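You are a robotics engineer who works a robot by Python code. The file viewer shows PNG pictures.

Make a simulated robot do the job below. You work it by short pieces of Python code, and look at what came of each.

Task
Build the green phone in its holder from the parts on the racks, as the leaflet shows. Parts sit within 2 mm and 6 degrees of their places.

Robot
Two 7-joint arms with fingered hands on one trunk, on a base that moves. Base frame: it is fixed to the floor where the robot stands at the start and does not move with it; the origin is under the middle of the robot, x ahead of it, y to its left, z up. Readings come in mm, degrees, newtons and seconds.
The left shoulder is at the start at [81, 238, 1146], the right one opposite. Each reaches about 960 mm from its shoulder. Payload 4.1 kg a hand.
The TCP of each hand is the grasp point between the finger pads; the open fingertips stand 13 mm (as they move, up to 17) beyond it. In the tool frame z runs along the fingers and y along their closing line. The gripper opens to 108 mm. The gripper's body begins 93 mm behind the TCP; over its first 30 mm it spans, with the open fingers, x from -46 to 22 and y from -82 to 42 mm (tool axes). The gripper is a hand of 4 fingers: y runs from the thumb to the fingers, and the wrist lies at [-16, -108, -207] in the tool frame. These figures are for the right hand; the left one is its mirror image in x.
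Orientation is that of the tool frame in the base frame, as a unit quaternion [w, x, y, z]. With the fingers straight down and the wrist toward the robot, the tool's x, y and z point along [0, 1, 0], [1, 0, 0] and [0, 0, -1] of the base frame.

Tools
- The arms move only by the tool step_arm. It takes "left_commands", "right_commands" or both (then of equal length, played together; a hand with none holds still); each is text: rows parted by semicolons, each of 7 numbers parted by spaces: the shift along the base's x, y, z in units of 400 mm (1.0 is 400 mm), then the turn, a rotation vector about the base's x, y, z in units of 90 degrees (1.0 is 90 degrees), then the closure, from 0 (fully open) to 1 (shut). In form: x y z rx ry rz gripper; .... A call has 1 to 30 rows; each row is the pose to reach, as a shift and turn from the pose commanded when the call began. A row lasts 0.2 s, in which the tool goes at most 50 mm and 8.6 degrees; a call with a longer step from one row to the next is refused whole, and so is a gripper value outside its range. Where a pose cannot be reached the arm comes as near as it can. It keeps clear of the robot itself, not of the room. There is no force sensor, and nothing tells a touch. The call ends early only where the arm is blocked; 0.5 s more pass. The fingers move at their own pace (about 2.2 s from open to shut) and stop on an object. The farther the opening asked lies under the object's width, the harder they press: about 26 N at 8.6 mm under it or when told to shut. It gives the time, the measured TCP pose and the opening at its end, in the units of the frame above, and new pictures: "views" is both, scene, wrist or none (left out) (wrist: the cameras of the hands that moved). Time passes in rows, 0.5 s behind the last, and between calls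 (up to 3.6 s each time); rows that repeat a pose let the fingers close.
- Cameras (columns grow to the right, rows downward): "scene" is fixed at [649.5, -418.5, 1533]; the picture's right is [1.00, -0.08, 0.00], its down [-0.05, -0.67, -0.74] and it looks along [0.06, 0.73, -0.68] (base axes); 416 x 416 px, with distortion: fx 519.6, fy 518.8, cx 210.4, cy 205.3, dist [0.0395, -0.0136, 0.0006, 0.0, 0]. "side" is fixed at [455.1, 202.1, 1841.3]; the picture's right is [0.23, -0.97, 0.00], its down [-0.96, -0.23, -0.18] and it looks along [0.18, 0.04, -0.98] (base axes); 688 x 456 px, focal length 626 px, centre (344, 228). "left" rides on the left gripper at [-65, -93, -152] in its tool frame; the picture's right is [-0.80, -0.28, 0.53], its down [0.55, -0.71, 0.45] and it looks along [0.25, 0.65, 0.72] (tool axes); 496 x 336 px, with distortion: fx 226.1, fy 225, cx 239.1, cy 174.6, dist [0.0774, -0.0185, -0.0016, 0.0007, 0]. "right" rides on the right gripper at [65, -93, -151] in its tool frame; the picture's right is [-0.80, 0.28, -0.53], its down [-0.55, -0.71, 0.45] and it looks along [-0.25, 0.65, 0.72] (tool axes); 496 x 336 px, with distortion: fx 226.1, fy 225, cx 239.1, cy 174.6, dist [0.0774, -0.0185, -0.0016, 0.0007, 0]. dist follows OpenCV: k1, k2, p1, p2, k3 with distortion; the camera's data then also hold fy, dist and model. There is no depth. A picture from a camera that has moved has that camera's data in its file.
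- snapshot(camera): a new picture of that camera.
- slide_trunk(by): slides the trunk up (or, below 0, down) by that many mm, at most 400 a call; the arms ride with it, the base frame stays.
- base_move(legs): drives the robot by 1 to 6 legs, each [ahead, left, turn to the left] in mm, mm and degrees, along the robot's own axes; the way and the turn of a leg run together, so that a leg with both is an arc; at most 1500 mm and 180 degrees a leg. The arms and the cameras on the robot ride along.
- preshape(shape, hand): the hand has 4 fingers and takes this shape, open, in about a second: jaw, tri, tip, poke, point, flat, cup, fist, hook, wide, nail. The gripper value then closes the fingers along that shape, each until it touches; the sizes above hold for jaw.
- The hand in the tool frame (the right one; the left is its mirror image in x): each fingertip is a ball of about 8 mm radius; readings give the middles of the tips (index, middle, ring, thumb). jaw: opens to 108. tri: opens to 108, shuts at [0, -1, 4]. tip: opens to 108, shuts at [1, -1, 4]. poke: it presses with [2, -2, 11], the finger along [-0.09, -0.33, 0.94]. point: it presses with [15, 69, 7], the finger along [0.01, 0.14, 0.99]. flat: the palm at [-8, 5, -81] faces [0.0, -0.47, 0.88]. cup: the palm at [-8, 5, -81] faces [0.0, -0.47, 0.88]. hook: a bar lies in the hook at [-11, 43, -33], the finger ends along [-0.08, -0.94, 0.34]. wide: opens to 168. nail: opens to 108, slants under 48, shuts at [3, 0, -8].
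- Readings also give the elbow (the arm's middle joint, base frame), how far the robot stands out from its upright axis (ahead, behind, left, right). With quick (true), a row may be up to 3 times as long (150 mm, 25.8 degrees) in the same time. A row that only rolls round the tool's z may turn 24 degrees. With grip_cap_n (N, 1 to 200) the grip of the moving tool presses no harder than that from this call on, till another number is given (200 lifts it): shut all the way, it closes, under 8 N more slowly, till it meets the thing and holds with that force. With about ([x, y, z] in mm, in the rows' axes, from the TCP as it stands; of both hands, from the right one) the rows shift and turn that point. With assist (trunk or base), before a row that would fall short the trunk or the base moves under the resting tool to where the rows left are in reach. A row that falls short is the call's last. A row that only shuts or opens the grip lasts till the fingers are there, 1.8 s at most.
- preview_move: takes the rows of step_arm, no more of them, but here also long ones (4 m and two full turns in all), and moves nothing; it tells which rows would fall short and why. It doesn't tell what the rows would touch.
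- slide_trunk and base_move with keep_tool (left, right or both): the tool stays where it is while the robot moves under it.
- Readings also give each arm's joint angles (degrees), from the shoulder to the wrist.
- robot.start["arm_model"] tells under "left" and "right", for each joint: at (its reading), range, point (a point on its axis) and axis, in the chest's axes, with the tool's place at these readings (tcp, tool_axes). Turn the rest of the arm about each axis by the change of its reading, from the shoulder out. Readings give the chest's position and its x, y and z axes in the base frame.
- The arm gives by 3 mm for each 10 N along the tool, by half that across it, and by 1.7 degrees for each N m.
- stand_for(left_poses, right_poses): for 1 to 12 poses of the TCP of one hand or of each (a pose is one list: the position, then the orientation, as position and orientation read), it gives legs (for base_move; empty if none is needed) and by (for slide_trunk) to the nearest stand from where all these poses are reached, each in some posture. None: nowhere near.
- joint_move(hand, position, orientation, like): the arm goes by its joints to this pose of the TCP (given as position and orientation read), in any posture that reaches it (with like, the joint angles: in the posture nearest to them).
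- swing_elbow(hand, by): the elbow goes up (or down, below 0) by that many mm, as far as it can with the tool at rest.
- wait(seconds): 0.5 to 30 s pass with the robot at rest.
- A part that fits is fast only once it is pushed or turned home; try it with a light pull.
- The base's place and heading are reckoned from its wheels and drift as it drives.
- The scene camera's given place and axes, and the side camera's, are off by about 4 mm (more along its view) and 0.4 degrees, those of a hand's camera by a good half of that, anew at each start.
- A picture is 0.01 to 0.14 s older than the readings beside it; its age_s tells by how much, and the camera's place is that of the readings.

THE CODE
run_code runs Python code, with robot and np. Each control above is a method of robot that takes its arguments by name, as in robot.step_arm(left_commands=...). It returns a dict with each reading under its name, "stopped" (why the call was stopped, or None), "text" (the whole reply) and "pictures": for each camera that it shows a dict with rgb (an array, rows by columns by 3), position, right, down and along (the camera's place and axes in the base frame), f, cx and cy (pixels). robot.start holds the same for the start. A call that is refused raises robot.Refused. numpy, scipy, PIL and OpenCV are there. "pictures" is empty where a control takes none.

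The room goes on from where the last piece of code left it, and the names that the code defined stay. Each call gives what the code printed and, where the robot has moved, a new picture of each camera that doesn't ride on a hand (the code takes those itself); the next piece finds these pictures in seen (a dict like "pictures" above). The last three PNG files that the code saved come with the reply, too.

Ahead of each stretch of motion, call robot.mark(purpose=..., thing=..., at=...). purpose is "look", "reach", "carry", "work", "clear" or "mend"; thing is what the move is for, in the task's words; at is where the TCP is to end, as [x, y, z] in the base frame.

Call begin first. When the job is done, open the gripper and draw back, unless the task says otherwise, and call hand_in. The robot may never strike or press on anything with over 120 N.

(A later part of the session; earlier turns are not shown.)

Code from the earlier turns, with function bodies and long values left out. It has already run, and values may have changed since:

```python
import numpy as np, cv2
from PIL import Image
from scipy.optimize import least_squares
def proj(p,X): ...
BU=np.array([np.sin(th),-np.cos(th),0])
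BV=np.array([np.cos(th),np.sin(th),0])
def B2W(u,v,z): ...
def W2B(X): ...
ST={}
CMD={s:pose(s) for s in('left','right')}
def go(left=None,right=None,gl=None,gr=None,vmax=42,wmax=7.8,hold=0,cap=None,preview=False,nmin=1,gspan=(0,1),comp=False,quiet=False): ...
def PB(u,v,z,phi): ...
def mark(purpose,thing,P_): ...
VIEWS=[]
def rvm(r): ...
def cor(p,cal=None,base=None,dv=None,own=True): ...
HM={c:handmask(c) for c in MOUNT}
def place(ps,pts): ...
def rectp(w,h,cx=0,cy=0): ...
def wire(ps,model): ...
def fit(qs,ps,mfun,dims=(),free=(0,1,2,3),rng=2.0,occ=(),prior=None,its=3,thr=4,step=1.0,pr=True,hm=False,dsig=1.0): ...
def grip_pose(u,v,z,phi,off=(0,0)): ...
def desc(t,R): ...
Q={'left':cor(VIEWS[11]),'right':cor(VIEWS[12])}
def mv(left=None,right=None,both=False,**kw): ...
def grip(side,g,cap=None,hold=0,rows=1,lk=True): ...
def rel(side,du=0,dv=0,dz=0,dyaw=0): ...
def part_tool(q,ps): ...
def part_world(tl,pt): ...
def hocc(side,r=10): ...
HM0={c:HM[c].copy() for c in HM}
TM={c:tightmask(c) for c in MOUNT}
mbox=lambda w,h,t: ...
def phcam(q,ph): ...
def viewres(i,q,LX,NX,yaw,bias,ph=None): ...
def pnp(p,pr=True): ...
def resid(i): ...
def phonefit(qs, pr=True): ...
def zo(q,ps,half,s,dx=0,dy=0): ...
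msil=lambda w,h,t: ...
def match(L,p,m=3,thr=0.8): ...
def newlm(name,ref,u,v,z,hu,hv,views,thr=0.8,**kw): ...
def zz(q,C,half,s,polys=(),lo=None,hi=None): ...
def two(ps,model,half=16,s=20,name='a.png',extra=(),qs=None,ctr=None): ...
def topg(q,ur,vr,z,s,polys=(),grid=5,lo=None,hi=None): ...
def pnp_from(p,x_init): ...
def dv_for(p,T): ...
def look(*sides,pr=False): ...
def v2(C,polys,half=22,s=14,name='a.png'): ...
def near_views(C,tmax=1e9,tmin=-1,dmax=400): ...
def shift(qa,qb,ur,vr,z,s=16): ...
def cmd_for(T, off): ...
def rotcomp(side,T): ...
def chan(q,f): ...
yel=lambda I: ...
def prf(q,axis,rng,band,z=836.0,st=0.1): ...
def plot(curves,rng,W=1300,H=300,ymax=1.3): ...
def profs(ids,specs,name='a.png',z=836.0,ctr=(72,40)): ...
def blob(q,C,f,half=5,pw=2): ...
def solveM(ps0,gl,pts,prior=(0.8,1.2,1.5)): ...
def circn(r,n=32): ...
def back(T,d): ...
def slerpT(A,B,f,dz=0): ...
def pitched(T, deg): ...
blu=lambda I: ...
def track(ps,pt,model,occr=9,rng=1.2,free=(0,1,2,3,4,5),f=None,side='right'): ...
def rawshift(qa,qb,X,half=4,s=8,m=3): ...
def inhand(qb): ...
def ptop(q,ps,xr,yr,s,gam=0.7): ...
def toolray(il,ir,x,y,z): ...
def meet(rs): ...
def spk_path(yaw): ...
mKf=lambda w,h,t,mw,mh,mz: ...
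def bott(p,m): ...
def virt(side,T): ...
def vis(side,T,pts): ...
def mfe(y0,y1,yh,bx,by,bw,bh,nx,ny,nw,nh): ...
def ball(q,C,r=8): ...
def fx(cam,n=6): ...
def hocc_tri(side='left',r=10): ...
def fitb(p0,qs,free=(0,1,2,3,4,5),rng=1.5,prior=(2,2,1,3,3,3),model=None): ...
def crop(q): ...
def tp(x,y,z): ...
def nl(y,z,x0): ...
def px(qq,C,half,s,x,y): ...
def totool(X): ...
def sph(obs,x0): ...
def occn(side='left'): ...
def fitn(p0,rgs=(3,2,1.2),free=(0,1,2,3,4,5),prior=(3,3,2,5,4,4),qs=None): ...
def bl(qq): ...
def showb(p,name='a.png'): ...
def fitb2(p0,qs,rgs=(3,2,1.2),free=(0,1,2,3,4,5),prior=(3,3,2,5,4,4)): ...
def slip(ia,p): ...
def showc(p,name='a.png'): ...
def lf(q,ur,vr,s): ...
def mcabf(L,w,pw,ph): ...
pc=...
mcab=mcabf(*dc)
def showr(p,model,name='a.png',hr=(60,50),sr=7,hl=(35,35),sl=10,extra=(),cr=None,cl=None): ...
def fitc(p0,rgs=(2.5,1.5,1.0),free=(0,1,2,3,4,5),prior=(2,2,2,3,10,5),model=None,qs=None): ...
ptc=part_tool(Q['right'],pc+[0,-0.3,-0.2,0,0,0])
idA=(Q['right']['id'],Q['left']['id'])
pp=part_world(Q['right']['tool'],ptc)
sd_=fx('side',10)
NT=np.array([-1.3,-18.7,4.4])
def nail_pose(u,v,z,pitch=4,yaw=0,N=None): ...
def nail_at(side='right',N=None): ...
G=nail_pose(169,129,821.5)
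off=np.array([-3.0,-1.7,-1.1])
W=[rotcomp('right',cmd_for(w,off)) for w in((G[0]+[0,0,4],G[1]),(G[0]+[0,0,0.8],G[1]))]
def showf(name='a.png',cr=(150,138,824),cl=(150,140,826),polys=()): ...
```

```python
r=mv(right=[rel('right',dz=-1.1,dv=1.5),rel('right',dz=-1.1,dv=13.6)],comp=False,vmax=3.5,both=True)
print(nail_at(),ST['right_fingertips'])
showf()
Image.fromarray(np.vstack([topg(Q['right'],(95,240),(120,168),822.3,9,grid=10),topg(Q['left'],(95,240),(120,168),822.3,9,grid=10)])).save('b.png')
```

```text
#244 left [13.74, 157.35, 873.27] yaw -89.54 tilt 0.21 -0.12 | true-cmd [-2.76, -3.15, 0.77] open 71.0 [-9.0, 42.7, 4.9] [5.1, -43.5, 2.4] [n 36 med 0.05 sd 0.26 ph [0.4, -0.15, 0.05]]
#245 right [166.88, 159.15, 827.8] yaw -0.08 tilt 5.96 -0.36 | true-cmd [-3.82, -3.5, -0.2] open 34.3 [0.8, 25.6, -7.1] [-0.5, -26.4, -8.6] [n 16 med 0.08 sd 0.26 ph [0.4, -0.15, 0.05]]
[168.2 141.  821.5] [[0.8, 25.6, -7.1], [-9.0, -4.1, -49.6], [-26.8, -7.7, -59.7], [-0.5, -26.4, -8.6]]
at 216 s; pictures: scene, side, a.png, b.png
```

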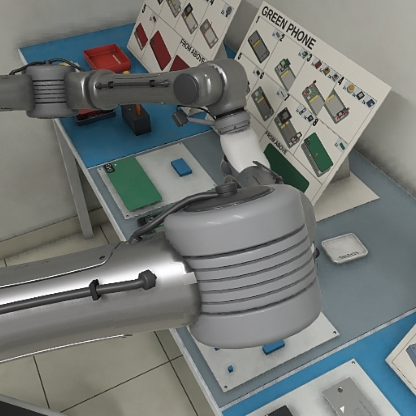

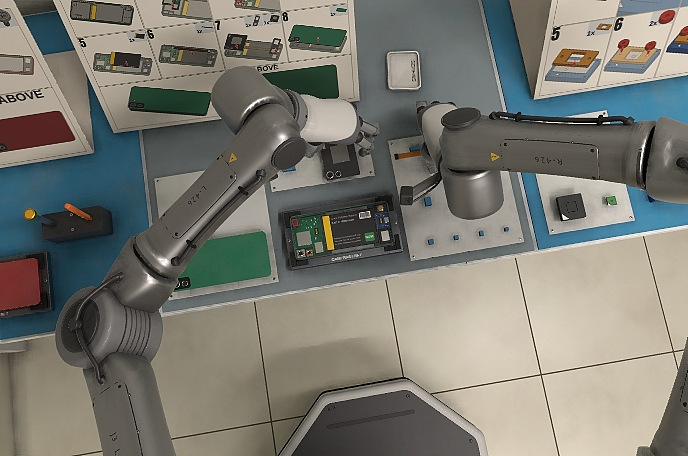

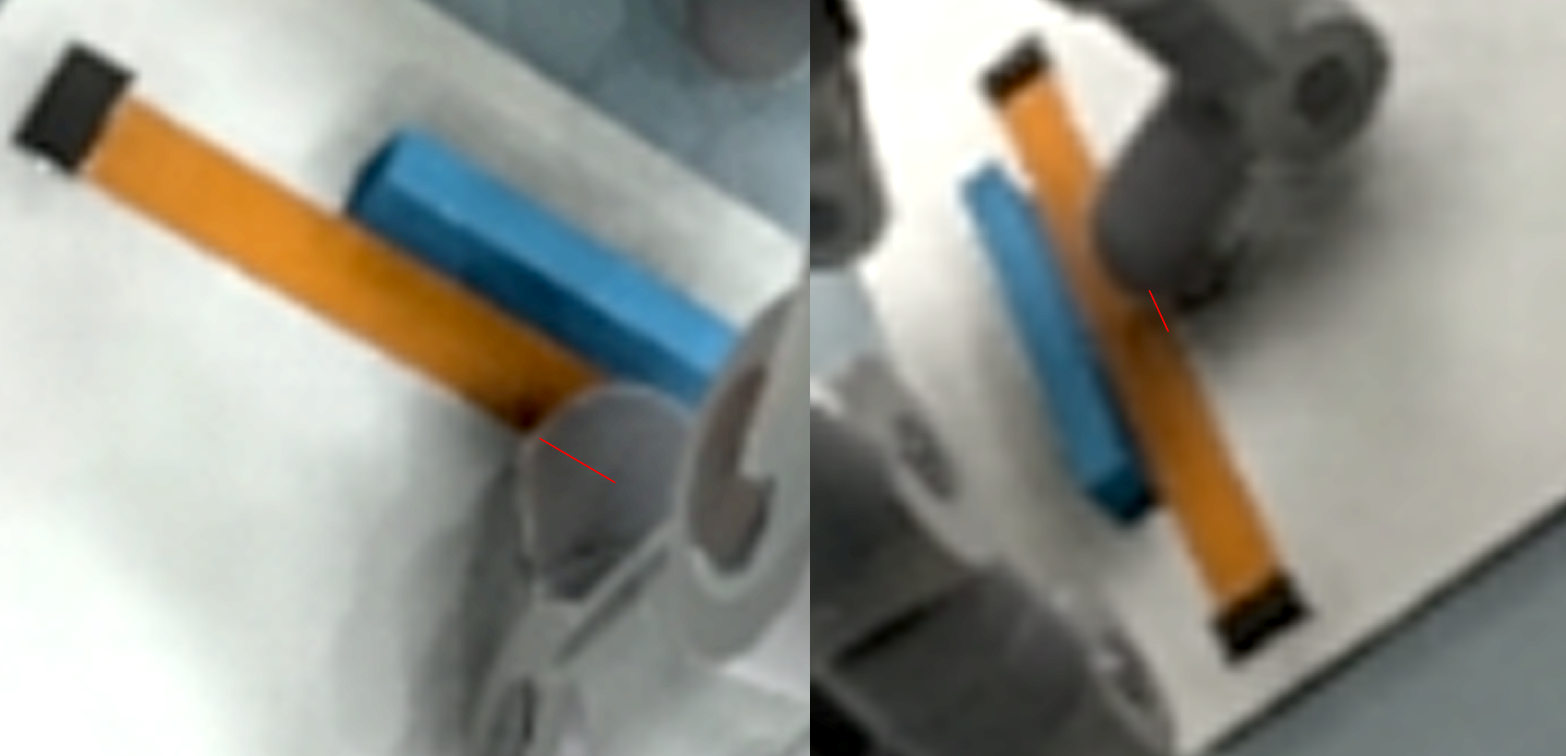

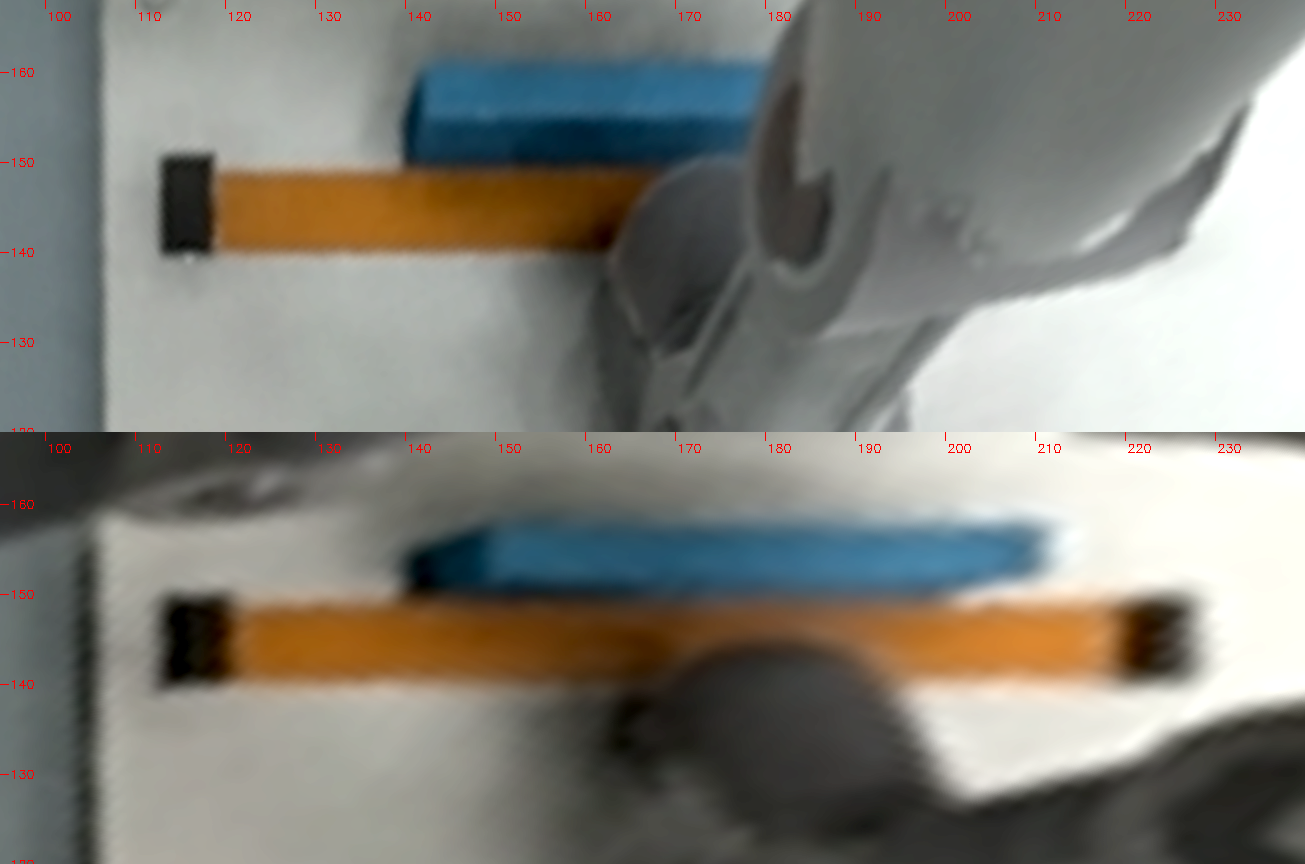

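```python
C0=CMD['right']; N0=np.array([142.3,820.9])
def arcp(v,z): return (C0[0]+(v-N0[0])*BV+[0,0,z-N0[1]],C0[1])
def arc(phi,r=7.3): return arcp(149.4-r*np.cos(np.radians(phi)),822+r*np.sin(np.radians(phi)))
r=mv(right=[arc(0,7.0),arc(20,7.0),arc(40,7.2)],comp=False,vmax=1.8,both=True)
print(nail_at(),ST['right_fingertips'])
showf()
Image.fromarray(np.vstack([topg(Q['right'],(95,240),(120,168),822.3,9,grid=10),topg(Q['left'],(95,240),(120,168),822.3,9,grid=10)])).save('b.png')
```

```text
#246 left [13.09, 158.21, 872.83] yaw -89.52 tilt 0.18 -0.13 | true-cmd [-3.41, -2.29, 0.33] open 71.0 [-9.0, 42.7, 4.9] [5.1, -43.5, 2.4] [n 40 med 0.06 sd 0.25 ph [0.4, 0.16, 0.21]]
#247 right [167.42, 161.29, 832.42] yaw -0.10 tilt 6.13 -0.45 | true-cmd [-3.28, -2.94, -1.3] open 33.3 [0.8, 25.6, -7.1] [-0.3, -25.0, -7.9] [n 17 med 0.10 sd 0.25 ph [0.4, -0.15, 0.05]]
[168.7 143.2 826.1] [[0.8, 25.6, -7.1], [-9.0, -4.1, -49.6], [-26.8, -7.7, -59.7], [-0.3, -25.0, -7.9]]
at 217 s; pictures: scene, side, a.png, b.png
```

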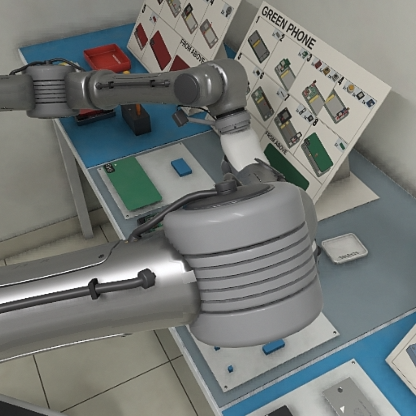

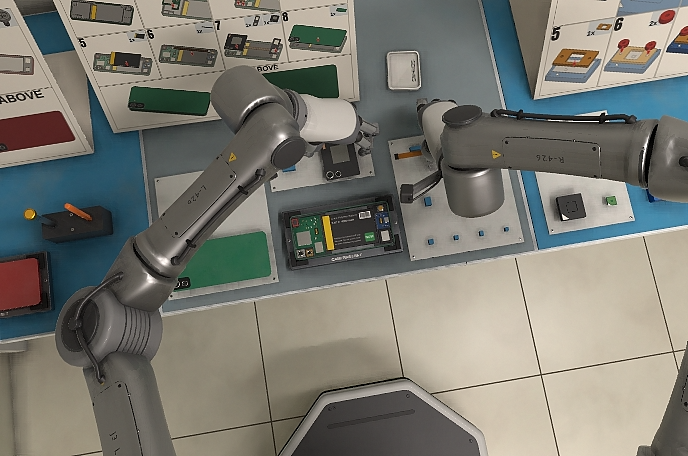

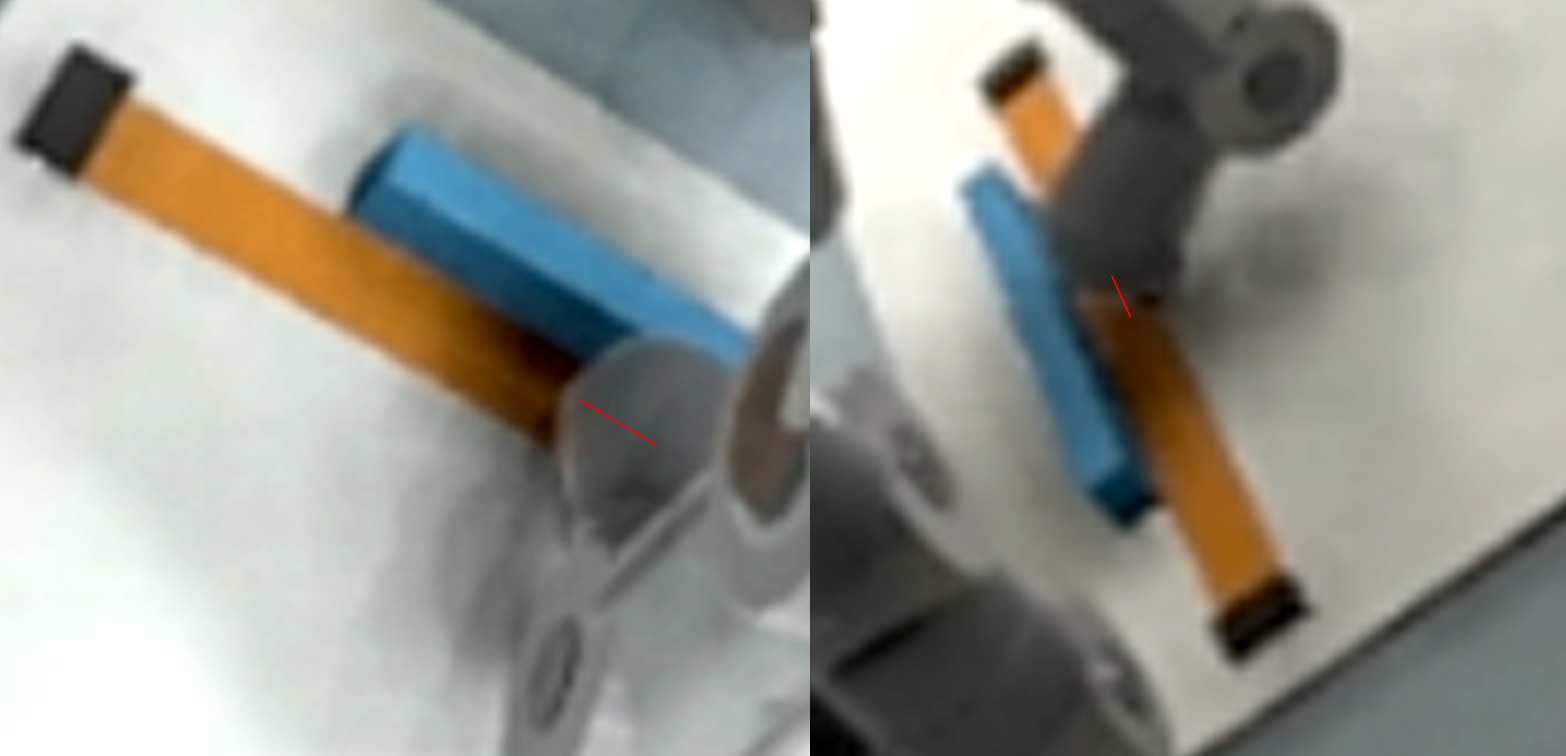

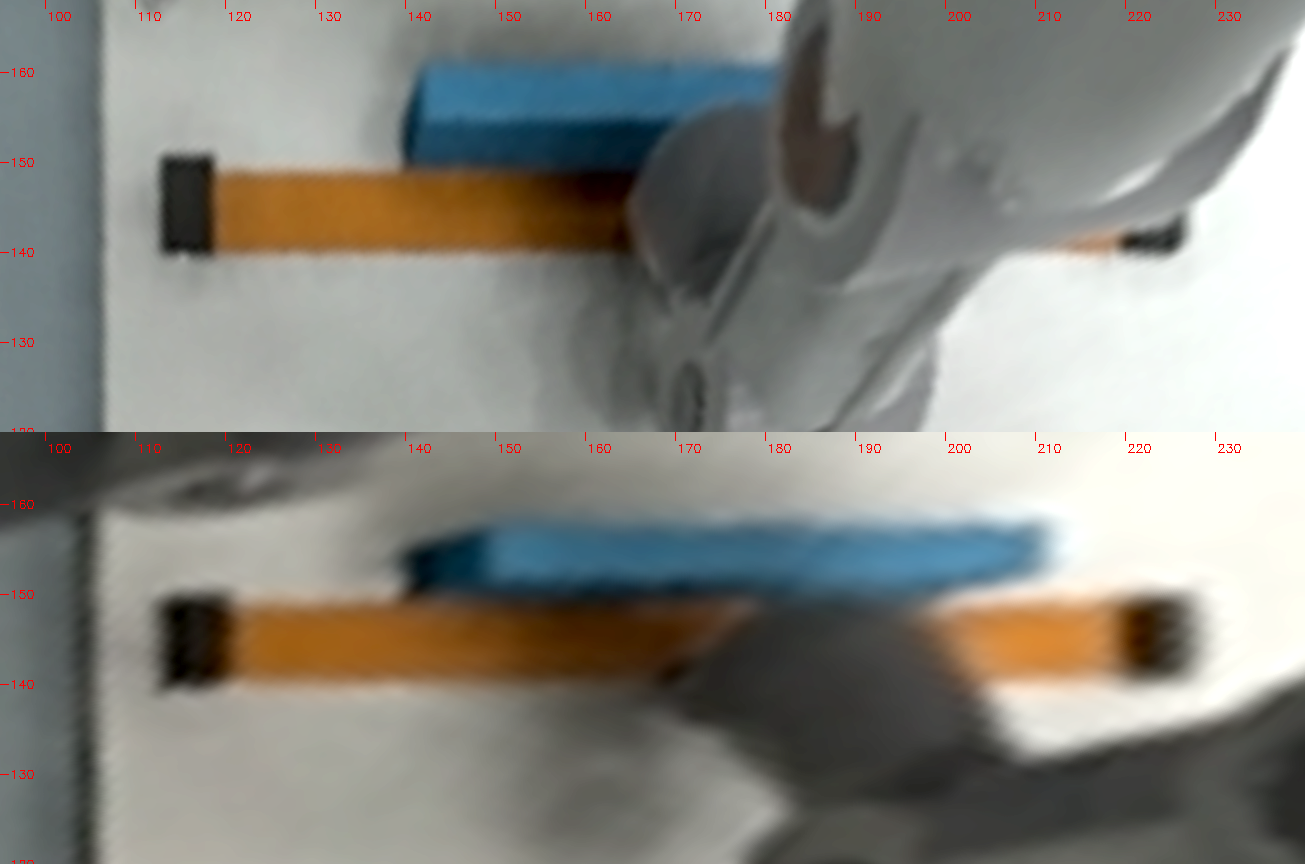

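```python
def sim2d(over,phi0=0,mu=0.6,Is=1.0,vx=0,H=9.2,drop=0,cz=0.55,dt=2e-4,T=0.6,w0=0,trace=False):
    # x toward the near side, stand occupies x in [-5.2,0], z in [0,H]; body frame: ribbon mid-plane, +z = plug side
    g=9810.; I=(9.4**2/12+0.5)*Is
    rib=np.array([[-4.5,-.2],[4.5,-.2],[4.5,.2],[-4.5,.2]])-[0,cz]; allp=np.array([[-5.2,-.4],[5.2,-.4],[4.9,2.1],[-4.9,2.1]])-[0,cz]
    a=-np.radians(phi0); Rm=lambda a:np.array([[np.cos(a),-np.sin(a)],[np.sin(a),np.cos(a)]])
    p=np.array([0,H+drop])+Rm(a)@np.array([over,.2+cz]); v=np.array([vx,0,-w0],float); Mi=np.array([1,1,1/I]); tr=[]
    for k in range(int(T/dt)):
        v[1]-=g*dt; R=Rm(a); C=[]
        for q_ in allp@R.T:
            if p[1]+q_[1]<0.15: C.append((q_,np.array([0,1.]),p[1]+q_[1]))
        for q_ in rib@R.T:
            x,z=p+q_
            if -5.2<x<0.15 and z<H+0.15:
                if x>z-H: C.append((q_,np.array([1.,0]),x))
                else: C.append((q_,np.array([0,1.]),z-H))
        c=R.T@(np.array([0,H])-p)+[0,cz]
        if abs(c[0])<4.5 and -0.4<c[1]<0: C.append((np.array([0,H])-p,R[:,1],-0.2-c[1]))
        elif abs(c[0])<4.5 and 0<=c[1]<0.4: C.append((np.array([0,H])-p,-R[:,1],c[1]-0.2))
        if C:
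            J=[(np.r_[n,r[0]*n[1]-r[1]*n[0]],np.r_[n[1],-n[0],-r[0]*n[0]-r[1]*n[1]],d) for r,n,d in C]; L=np.zeros((len(C),2))
            for it in range(8):
                for i,(jn,jt,d) in enumerate(J):
                    b=d/dt if d>0 else 0.05*d/dt
                    l=max(0,L[i,0]-(jn@v+b)/(jn@(Mi*jn))); v+=Mi*jn*(l-L[i,0]); L[i,0]=l
                    t_=np.clip(L[i,1]-(jt@v)/(jt@(Mi*jt)),-mu*l,mu*l); v+=Mi*jt*(t_-L[i,1]); L[i,1]=t_
        p=p+v[:2]*dt; a+=v[2]*dt
        if trace and k%50==0: tr.append((k*dt,*p,-np.degrees(a)))
        if k>300 and np.abs(v).max()<0.05 and C: break
    return (round(-np.degrees(a)),round(p[0],1)) if not trace else tr
for mu in(0.3,0.5,0.8,1.0):
    print(mu,[[sim2d(o,0,mu,Is) for o in(0.2,0.6,1.2,2.0,3.0)] for Is in(1,2)])
```

```text
0.3 [[(180, np.float64(10.0)), (180, np.float64(9.3)), (180, np.float64(9.5)), (180, np.float64(10.7)), (59, np.float64(2.9))], [(180, np.float64(11.2)), (180, np.float64(10.4)), (180, np.float64(10.3)), (180, np.float64(11.1)), (59, np.float64(3.0))]]
0.5 [[(180, np.float64(8.3)), (99, np.float64(1.8)), (180, np.float64(8.2)), (180, np.float64(10.0)), (61, np.float64(2.8))], [(180, np.float64(9.6)), (180, np.float64(8.9)), (180, np.float64(9.0)), (180, np.float64(10.1)), (66, np.float64(3.2))]]
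0.8 [[(180, np.float64(7.2)), (180, np.float64(7.2)), (102, np.float64(1.7)), (180, np.float64(9.3)), (64, np.float64(2.7))], [(180, np.float64(8.0)), (180, np.float64(7.5)), (180, np.float64(7.8)), (180, np.float64(9.2)), (71, np.float64(3.0))]]
1.0 [[(180, np.float64(7.2)), (180, np.float64(7.2)), (180, np.float64(7.2)), (180, np.float64(9.0)), (65, np.float64(2.6))], [(103, np.float64(1.8)), (180, np.float64(7.2)), (180, np.float64(7.2)), (180, np.float64(8.8)), (74, np.float64(3.0))]]
at 217 s; pictures: none, as the robot has not moved
```

```python
import itertools
ovs=(-0.5,0,0.5,1,1.5,2,2.5,3)
for phi0,drop,vx in((0,0.7,0),(0,1.5,0),(10,0.5,0),(20,0.5,0),(0,0,30)):
    row=[]
    for o in ovs:
        res=[sim2d(o,phi0,mu,Is,vx,drop=drop,dt=4e-4)[0] for mu in(0.3,0.6,1.0) for Is in(1,2)]
        row.append(''.join('F' if 170<a<190 else 's' if 50<a<130 else '-' if abs(a)<20 else '?' for a in res))
    print(phi0,drop,vx,dict(zip(ovs,row)))
```

```text
0 0.7 0 {-0.5: '------', 0: 'FsFFFF', 0.5: 'FFFFFF', 1: 'FFsFFF', 1.5: 'FFFFFF', 2: 'FFFFFF', 2.5: 'sssFFF', 3: 'ssssss'}
0 1.5 0 {-0.5: '------', 0: 'FsFFFF', 0.5: 'FFFFFF', 1: 'FFFFFF', 1.5: 'FFFFsF', 2: 'FFFFFF', 2.5: 'sFsFFF', 3: 'ssssss'}
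10 0.5 0 {-0.5: '------', 0: 'FsFFFF', 0.5: 'FFsFFF', 1: 'FFFFFF', 1.5: 'FFFFFF', 2: 'FFFFFF', 2.5: 'sssFFF', 3: 'ssssss'}
20 0.5 0 {-0.5: '-s----', 0: 'ssFFFF', 0.5: 'FsFFFF', 1: 'FFFFFF', 1.5: 'FFFFFF', 2: 'ssFFFF', 2.5: 'sssssF', 3: 'ssssss'}
0 0 30 {-0.5: '------', 0: 'FFFFFF', 0.5: 'FFFFFF', 1: 'FFsFFF', 1.5: 'FFFFFF', 2: 'FFFFFF', 2.5: 'sssFsF', 3: 'ssssss'}
at 217 s; pictures: none, as the robot has not moved
```

```python
G=pitched(grip_pose(115.8,144.75,826.0,0,(0.75,2.0)),2.5); print(desc(*G))
off=np.array([-3.0,-1.8,-1.0]); A=Q['right']['tool']
W=[(A[0]-3*BV+[0,0,5],A[1]),(G[0]+14*BU+8*BV+[0,0,12],G[1]),(G[0]+[0,0,8],G[1]),(G[0]+[0,0,3.0],G[1])]
W=[rotcomp('right',cmd_for(w,off)) for w in W]
mark('mend','flex cable',G)
r=mv(right=W,gr=0.82,comp=False,vmax=14,both=True,gspan=(0.5,1))
pu=np.array([169.2,144.75,822.4,0,0,0])
mup=[(rectp(101,9.0),0,0),(rectp(5.7,9.7,-53.5,0),0,1.9),(rectp(5.7,9.7,53.5,0),0,1.9)]
pu=fitc(pu,rgs=(1.5,1.0),free=(0,1,3),model=mup)
print((Q['right']['tool'][1].T@(place(pu,[(-53.5,0,0)])[0]-Q['right']['tool'][0])).round(2))
showr(pu,mup,hr=(45,42),sr=9,hl=(31.5,31.5),sl=12,cr=(125,144,824),cl=(140,144,826))
```

```text
[116.55, 142.75, 826.0] yaw 0.00 tilt 2.50 0.00
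#248 left [13.32, 158.28, 872.58] yaw -89.55 tilt 0.15 -0.13 | true-cmd [-3.18, -2.22, 0.08] open 71.0 [-9.0, 42.7, 4.9] [5.1, -43.5, 2.4] [n 38 med 0.06 sd 0.25 ph [0.4, 0.17, 0.22]]
#249 right [115.52, 142.4, 827.58] yaw -0.07 tilt 2.72 0.07 | true-cmd [-4.03, -2.15, -2.42] open 22.2 [2.3, 17.9, -7.7] [1.5, -17.6, -10.2] [n 15 med 0.07 sd 0.28 ph [0.4, -0.15, 0.05]]
pose [169.12, 144.52, 822.4, -0.16, 0.0, 0.0] dims [] sd [0.14, 0.05, 0.09] | n,med px [(248, 199, 0.12)]
[-0.1  2.   5.3]
at 219 s; pictures: scene, side, a.png
```

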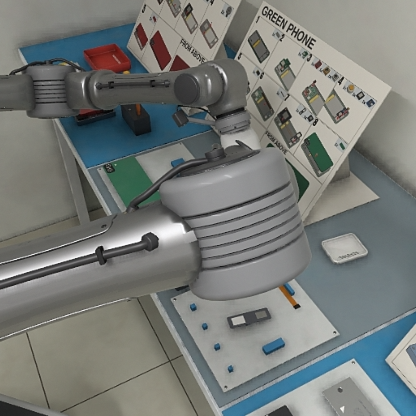

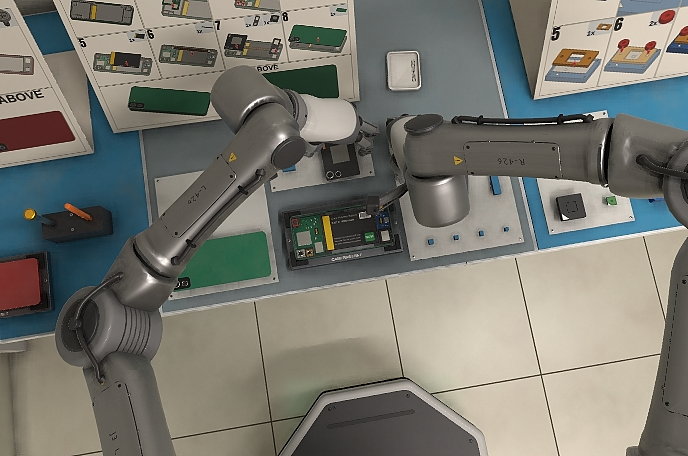

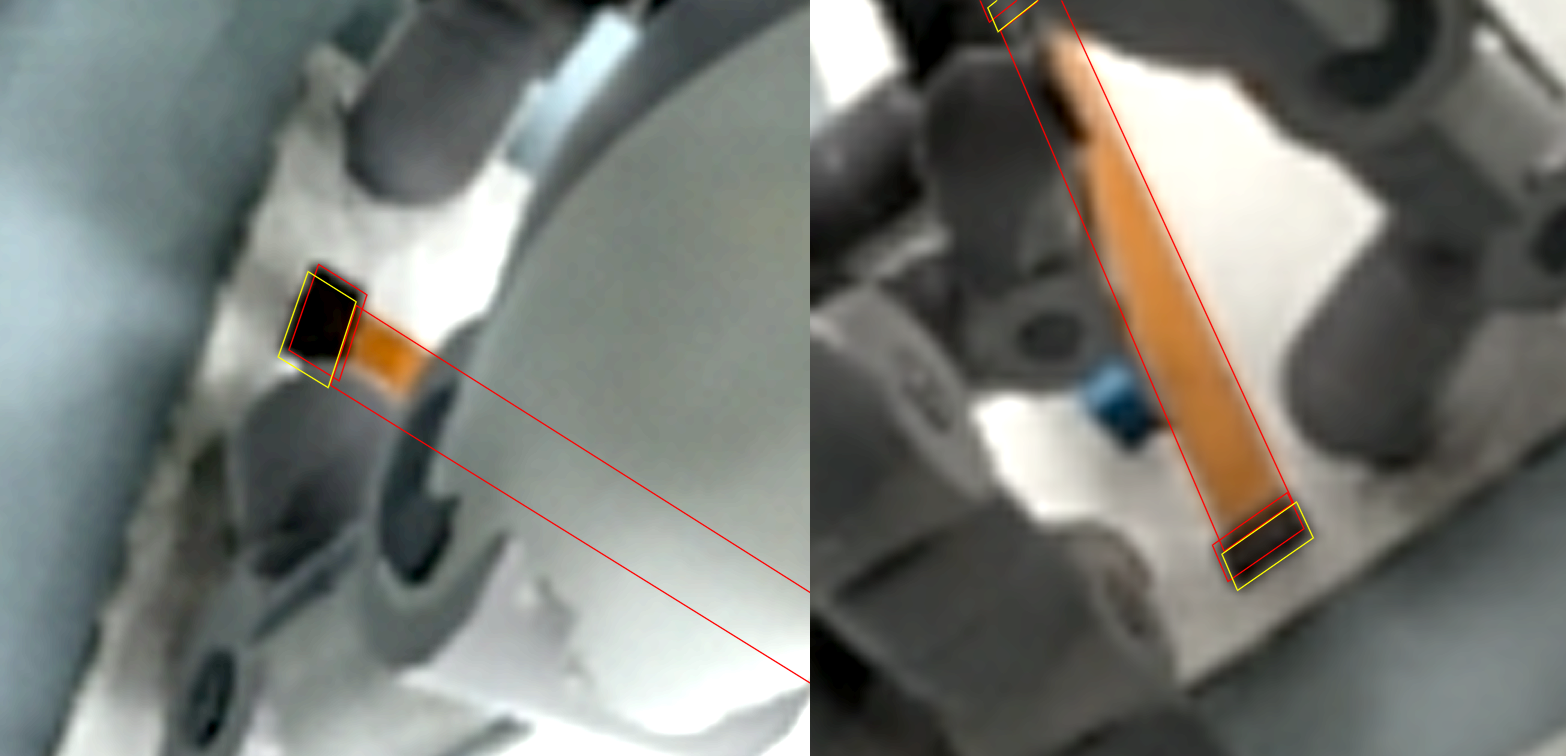

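```python
r=mv(right=[rel('right',du=1.3,dz=-2.8)],comp=False,vmax=3,both=False)
r=grip('right',1.0,cap=5)
print(ST['right_fingertips'])
pu2=fitc(pu,rgs=(1.5,1.0),free=(0,1,3),model=mup)
print((Q['right']['tool'][1].T@(place(pu2,[(-53.5,0,0)])[0]-Q['right']['tool'][0])).round(2))
showr(pu2,mup,hr=(45,42),sr=9,hl=(31.5,31.5),sl=12,cr=(125,144,824),cl=(140,144,826))
```

```text
#250 right [116.77, 142.26, 826.26] yaw -0.12 tilt 2.59 0.04 | true-cmd [-4.08, -2.29, -0.94] open 18.6 [2.4, 16.4, -8.1] [1.2, -17.9, -9.1] [n 14 med 0.09 sd 0.28 ph [0.4, -0.15, 0.05]]
#251 left [13.39, 157.69, 873.1] yaw -89.54 tilt 0.17 -0.06 | true-cmd [-3.11, -2.81, 0.6] open 71.0 [-9.0, 42.7, 4.9] [5.1, -43.5, 2.4] [n 36 med 0.09 sd 0.26 ph [0.4, -0.15, 0.05]]
#252 right [117.12, 141.97, 826.5] yaw -0.15 tilt 2.65 0.03 | true-cmd [-3.73, -2.58, -0.7] open 0.3 [3.3, 8.4, -6.8] [1.6, -9.8, -7.7] [n 15 med 0.07 sd 0.28 ph [0.4, -0.15, 0.05]]
[[3.3, 8.4, -6.8], [-9.4, -4.9, -56.2], [-27.4, -7.1, -65.0], [1.6, -9.8, -7.7]]
pose [169.26, 144.57, 822.4, -0.42, 0.0, 0.0] dims [] sd [0.3, 0.05, 0.16] | n,med px [(251, 116, 0.14)]
[1.4 2.8 4.2]
at 222 s; pictures: scene, side, a.png
```

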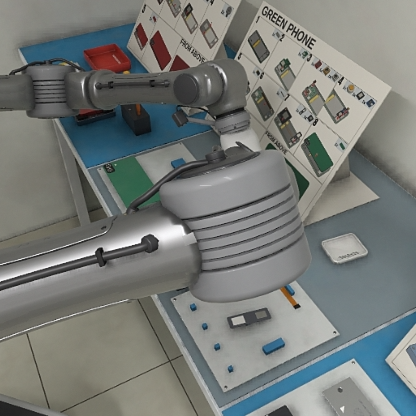

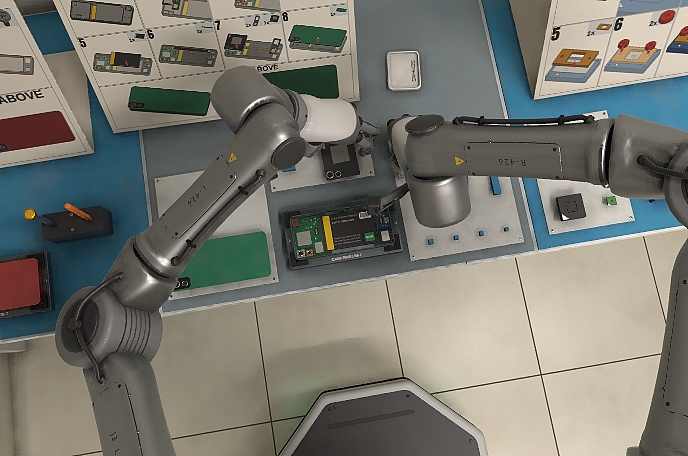

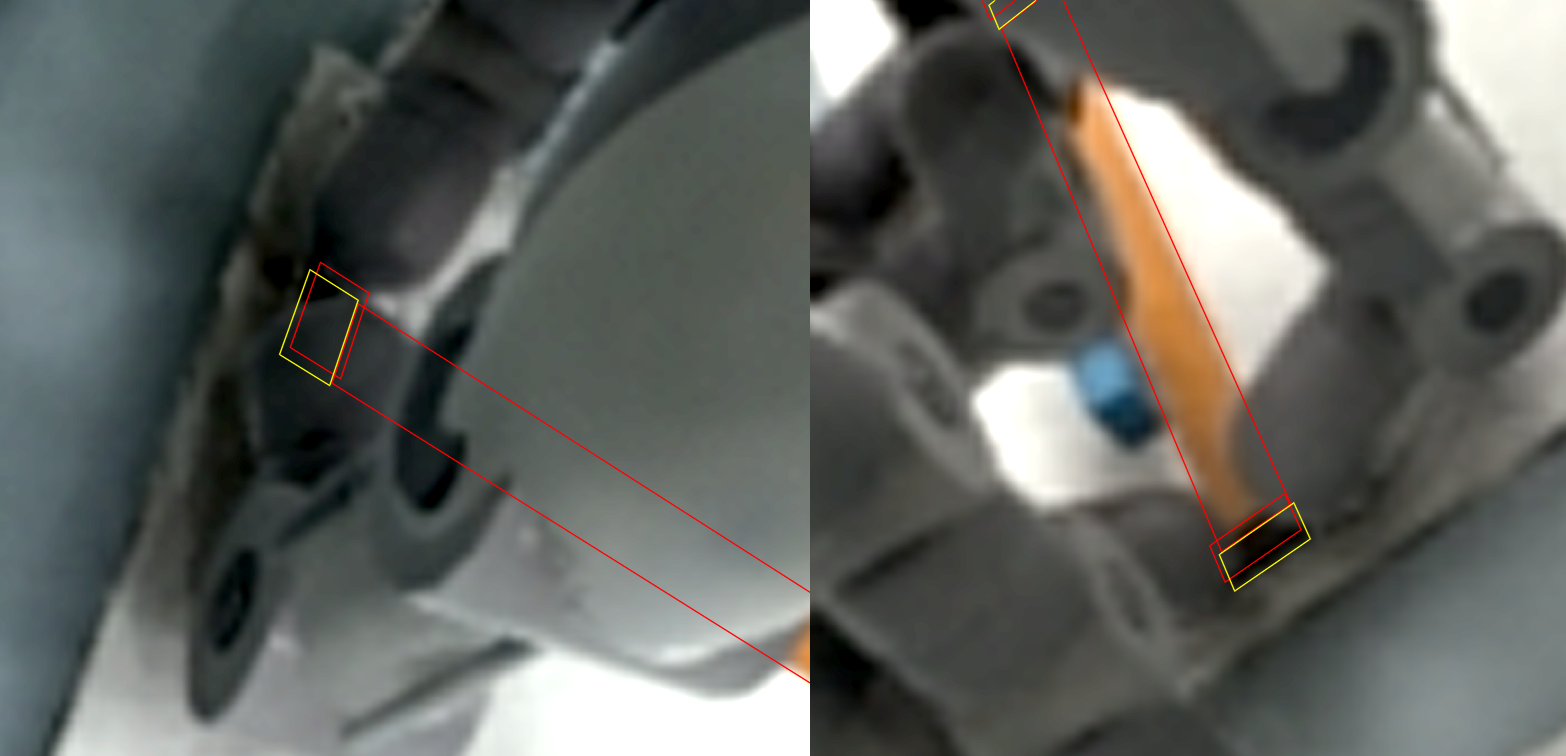

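```python
ptu=part_tool(Q['right'],pu2)
r=mv(right=[rel('right',dz=13,dv=-0.5)],comp=False,vmax=5,both=True)
pp=part_world(Q['right']['tool'],ptu); print('pred',pp.round(2)); print(ST['right_fingertips'])
sd_=fx('side',6); sc_=fx('scene',6)
Image.fromarray(np.vstack([np.hstack([zz(Q['right'],B2W(175,144,830),(80,63),5,wire(pp,mup)),zz(Q['left'],B2W(150,144,832),(35,35),9,wire(pp,mup))]),np.hstack([zz(sc_,B2W(190,144,830),(40,31.5),10,wire(pp,mup)),zz(sd_,B2W(170,144,830),(45,45),7,wire(pp,mup))])])).save('a.png')
```

```text
#253 left [13.41, 158.05, 872.53] yaw -89.55 tilt 0.13 -0.11 | true-cmd [-3.09, -2.45, 0.03] open 71.0 [-9.0, 42.7, 4.9] [5.1, -43.5, 2.4] [n 37 med 0.06 sd 0.26 ph [0.4, -0.15, 0.05]]
#254 right [117.03, 141.15, 838.17] yaw -0.12 tilt 2.51 0.12 | true-cmd [-3.82, -2.9, -2.03] open 0.0 [3.3, 9.7, -6.8] [1.4, -9.4, -8.1] [n 15 med 0.07 sd 0.28 ph [0.4, -0.15, 0.05]]
pred [169.2 143.8 834.   -0.4  -0.1   0.1]
[[3.3, 9.7, -6.8], [-9.8, -4.6, -58.4], [-27.3, -6.7, -65.7], [1.4, -9.4, -8.1]]
at 223 s; pictures: scene, side, a.png
```

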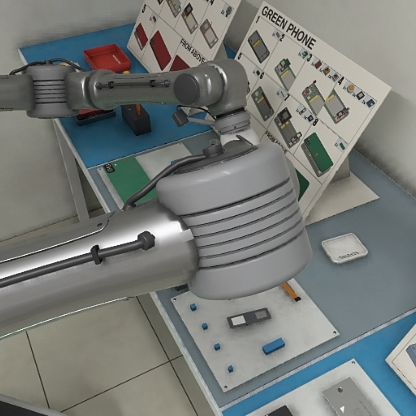

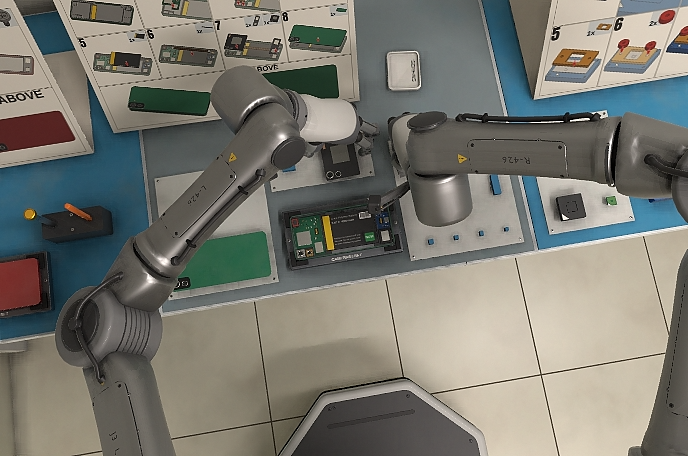

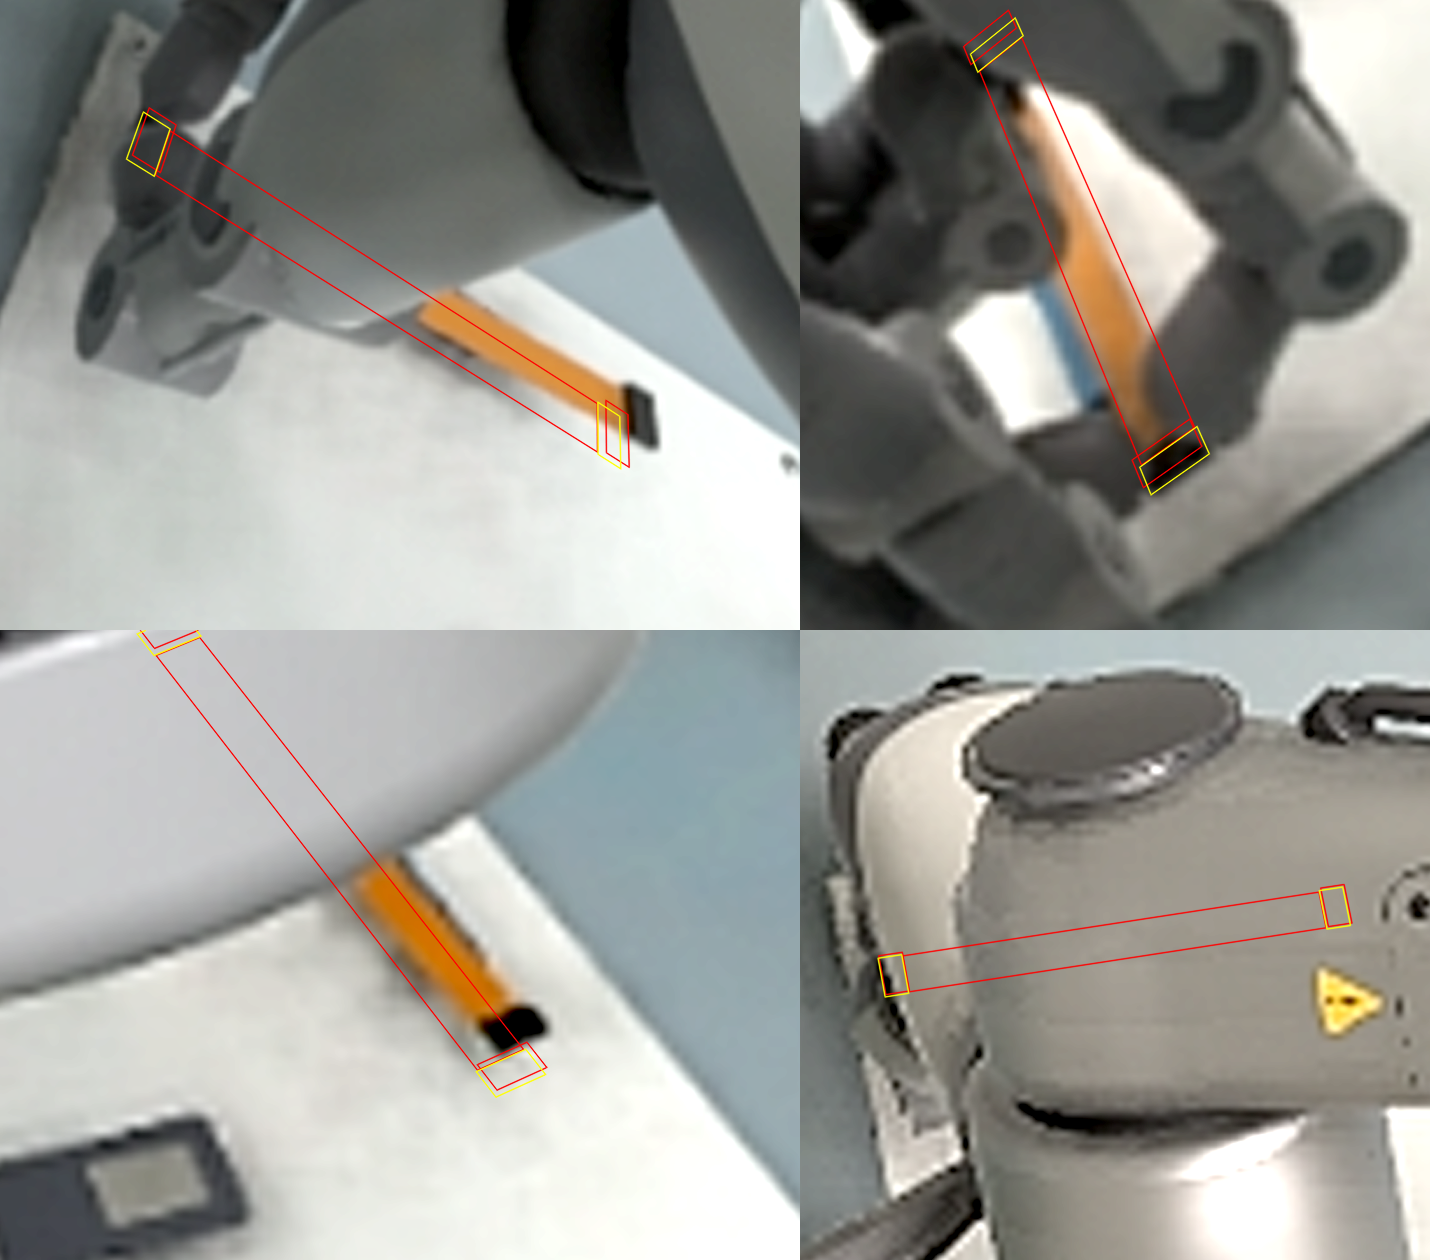

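```python
def about_plug(p,dyaw,drv):
    c=place(p,[(-53.5,0,0)])[0]; p2=p.copy(); p2[3]+=dyaw; p2[5]+=drv; p2[:3]+=W2B(c)-W2B(place(p2,[(-53.5,0,0)])[0]); return p2
def fitu(p0,rgs=(3,2,1.2),prior=(1,1,1.5,3,3,4),qs=None):
    global HM
    HM=TM
    try:
        for rg in rgs: p0,_=fit(qs or [Q['right'],Q['left']],p0,lambda:mup,free=(0,1,2,3,4,5),rng=rg,hm=True,occ=hocc('right',10)+hocc_tri()+occm(),prior=prior,pr=(rg==rgs[-1]))
    finally: HM=HM0
    return p0
def occm():
    t,R=Q['right']['tool']; f=np.array(ST['right_fingertips'])
    return [(t+R@(f[1]+[0,0,3]),11),(t+R@(f[2]+[0,0,3]),11),(t+R@[-9,12,-48],12),(t+R@[-27,10,-55],12),(t+R@[0,-30,-45],16),(t+R@[0,-25,-70],22)]
pu3=fitu(about_plug(pp,1.5,-2.5)); print(bott(pu3,mup).round(1), W2B(place(pu3,[(-53.5,0,0)])[0]).round(2))
def showu(p):
    sc_=fx('scene',6)
    Image.fromarray(np.vstack([np.hstack([zz(Q['right'],B2W(175,144,830),(80,63),5,wire(p,mup)),zz(Q['left'],B2W(150,144,832),(35,35),9,wire(p,mup))]),np.hstack([zz(Q['right'],B2W(212,148,835),(28.6,22.5),14,wire(p,mup))[:630,:800],zz(sc_,B2W(205,148,834),(21,21),15,wire(p,mup))])])).save('a.png')
showu(pu3)
```

```text
pose [168.45, 144.89, 834.94, 0.84, -1.33, -1.26] dims [] sd [0.41, 0.33, 1.28, 0.4, 1.87, 1.39] | n,med px [(254, 1, 0.02), (253, 96, 0.08)]
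[[118.  139.6 834. ]
 [219.  141.1 836.1]
 [218.9 150.1 835.9]
 [117.9 148.6 833.7]] [115.  144.1 833.8]
at 223 s; pictures: a.png
```

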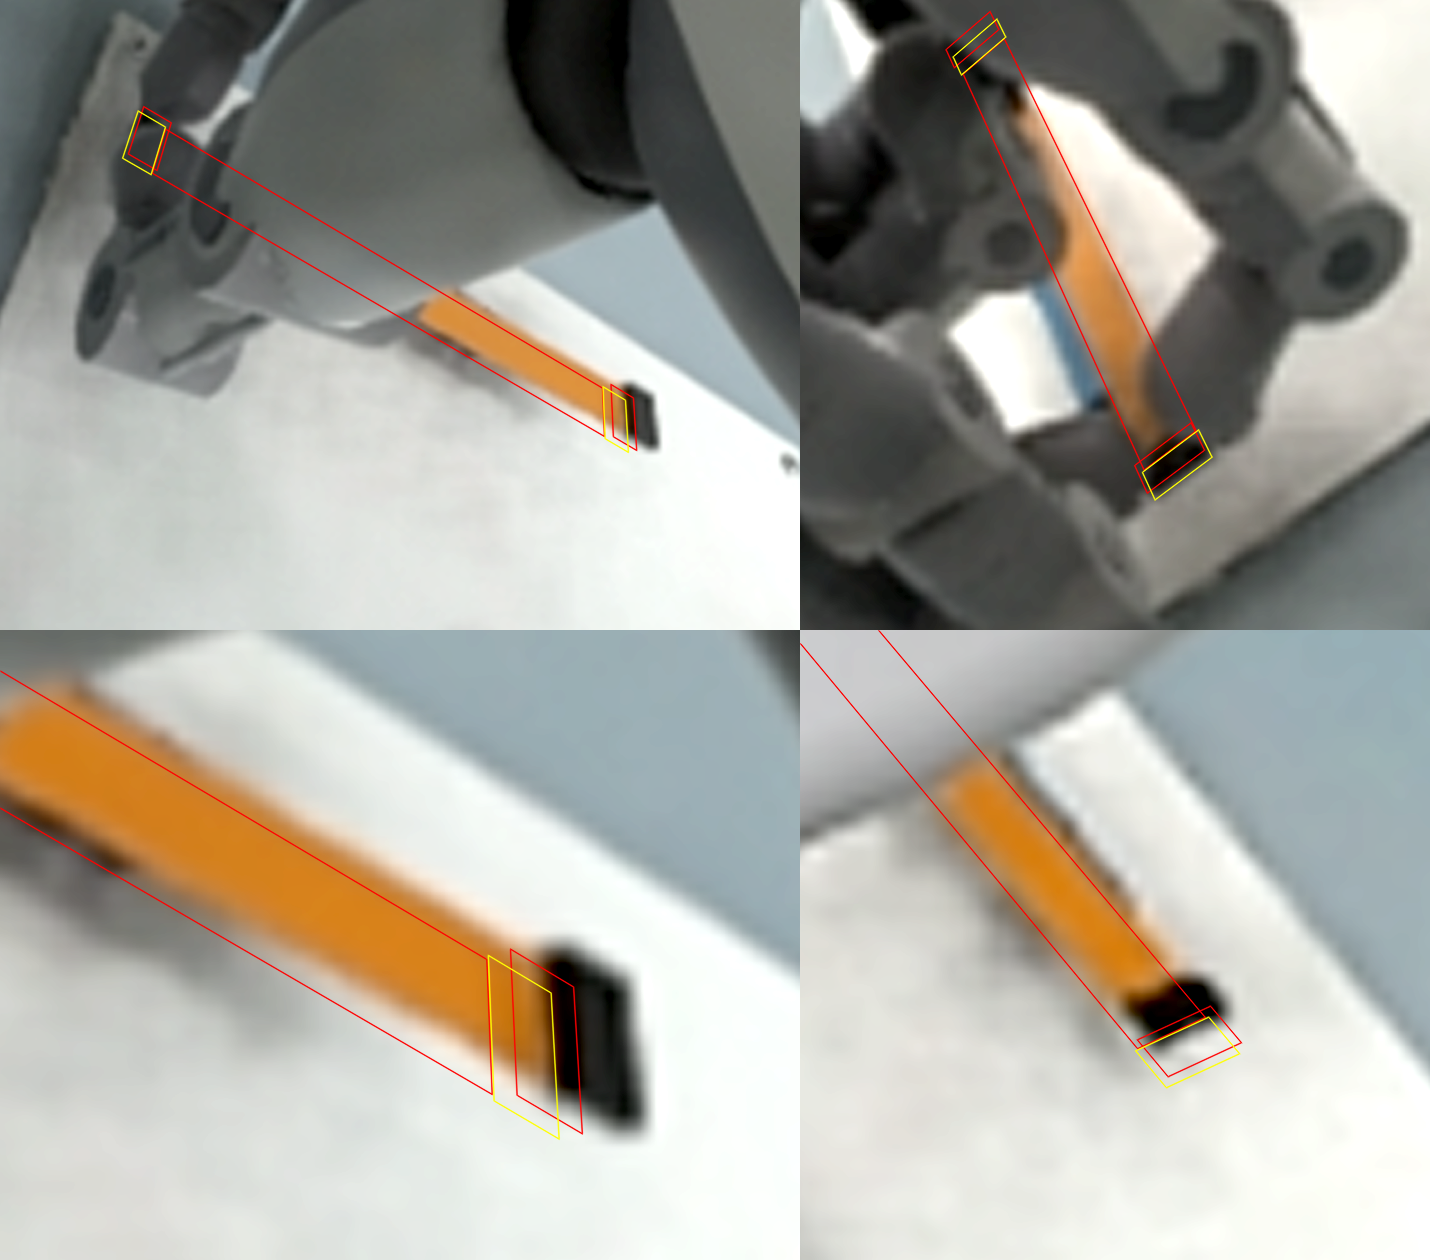

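```python
def fit_parts(p0,parts,rgs=(3,2,1.2),prior=(1,1,1.5,3,3,4),free=(0,1,2,3,4,5),pr=True):
    # parts: (q, [ (A,B) straight edges in part frame ]) ; edge search along the image normal
    p=np.array(p0,float); p00=p.copy(); free=list(free); prior=np.array(prior,float)
    for rg in rgs:
        data=[]
        for q,edges in parts:
            img=q['rgb'].astype(np.float32)
            for A,B in edges:
                A=np.array(A,float); B=np.array(B,float); n_=max(2,int(np.linalg.norm(B-A)/1.2)); S=A+(B-A)*np.linspace(0,1,n_)[:,None]
                uv=proj(q,place(p,S)); tg=uv[-1]-uv[0]; tg/=np.linalg.norm(tg); n=np.array([tg[1],-tg[0]])
                ts=np.arange(-rg-0.5,rg+0.51,0.125); xy=(uv[:,None]+n*ts[None,:,None]).astype(np.float32)
                I=cv2.remap(img,xy[...,0],xy[...,1],cv2.INTER_CUBIC); Gd=np.linalg.norm(I[:,8:]-I[:,:-8],axis=2).mean(0); j=Gd.argmax()
                G=np.linalg.norm(I[:,8:]-I[:,:-8],axis=2); lo=max(0,j-8); jj=lo+G[:,lo:j+9].argmax(1)
                data.append((q,S,uv+n*ts[4:-4][jj][:,None],n))
        def res(x,raw=False):
            pp=p.copy(); pp[free]=x; r=[(proj(q,place(pp,S))-e)@n for q,S,e,n in data]
            if raw: return r
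            return np.r_[np.concatenate([a/0.3/np.sqrt(max(1,len(a)/6)) for a in r]),(pp-p00)[free]/prior[free]]
        s=least_squares(res,p[free],loss='soft_l1'); p[free]=s.x
    if pr: print('pose',p.round(2).tolist(),'sd',np.sqrt(np.diag(np.linalg.pinv(s.jac.T@s.jac))).round(2).tolist(),[round(float(np.mean(a)),2) for a in res(s.x,True)])
    return p
ER=[((25,4.5,0),(48,4.5,0)),((25,-4.5,0),(48,-4.5,0)),((56.35,-4,1.9),(56.35,4,1.9)),((50.65,-3.5,0),(50.65,3.5,0))]
EL=[((-25,-4.5,0),(25,-4.5,0)),((-35,4.5,0),(-15,4.5,0))]
pu3=fit_parts(about_plug(pp,0.3,-3.5),[(Q['right'],ER),(Q['left'],EL)],prior=(0.7,1,3,3,3,4)); print(bott(pu3,mup).round(1), W2B(place(pu3,[(-53.5,0,0)])[0]).round(2))
showu(pu3)
```

```text
pose [166.12, 145.0, 839.88, -3.08, -1.39, -3.39] sd [1.39, 0.57, 1.41, 1.05, 1.71, 1.9] [0.18, -0.23, -0.05, -0.04, 0.8, -1.01]
[[115.5 143.2 836.9]
 [216.2 137.8 843. ]
 [216.7 146.8 842.8]
 [116.  152.2 836.7]] [112.8 147.8 836.6]
at 223 s; pictures: a.png
```

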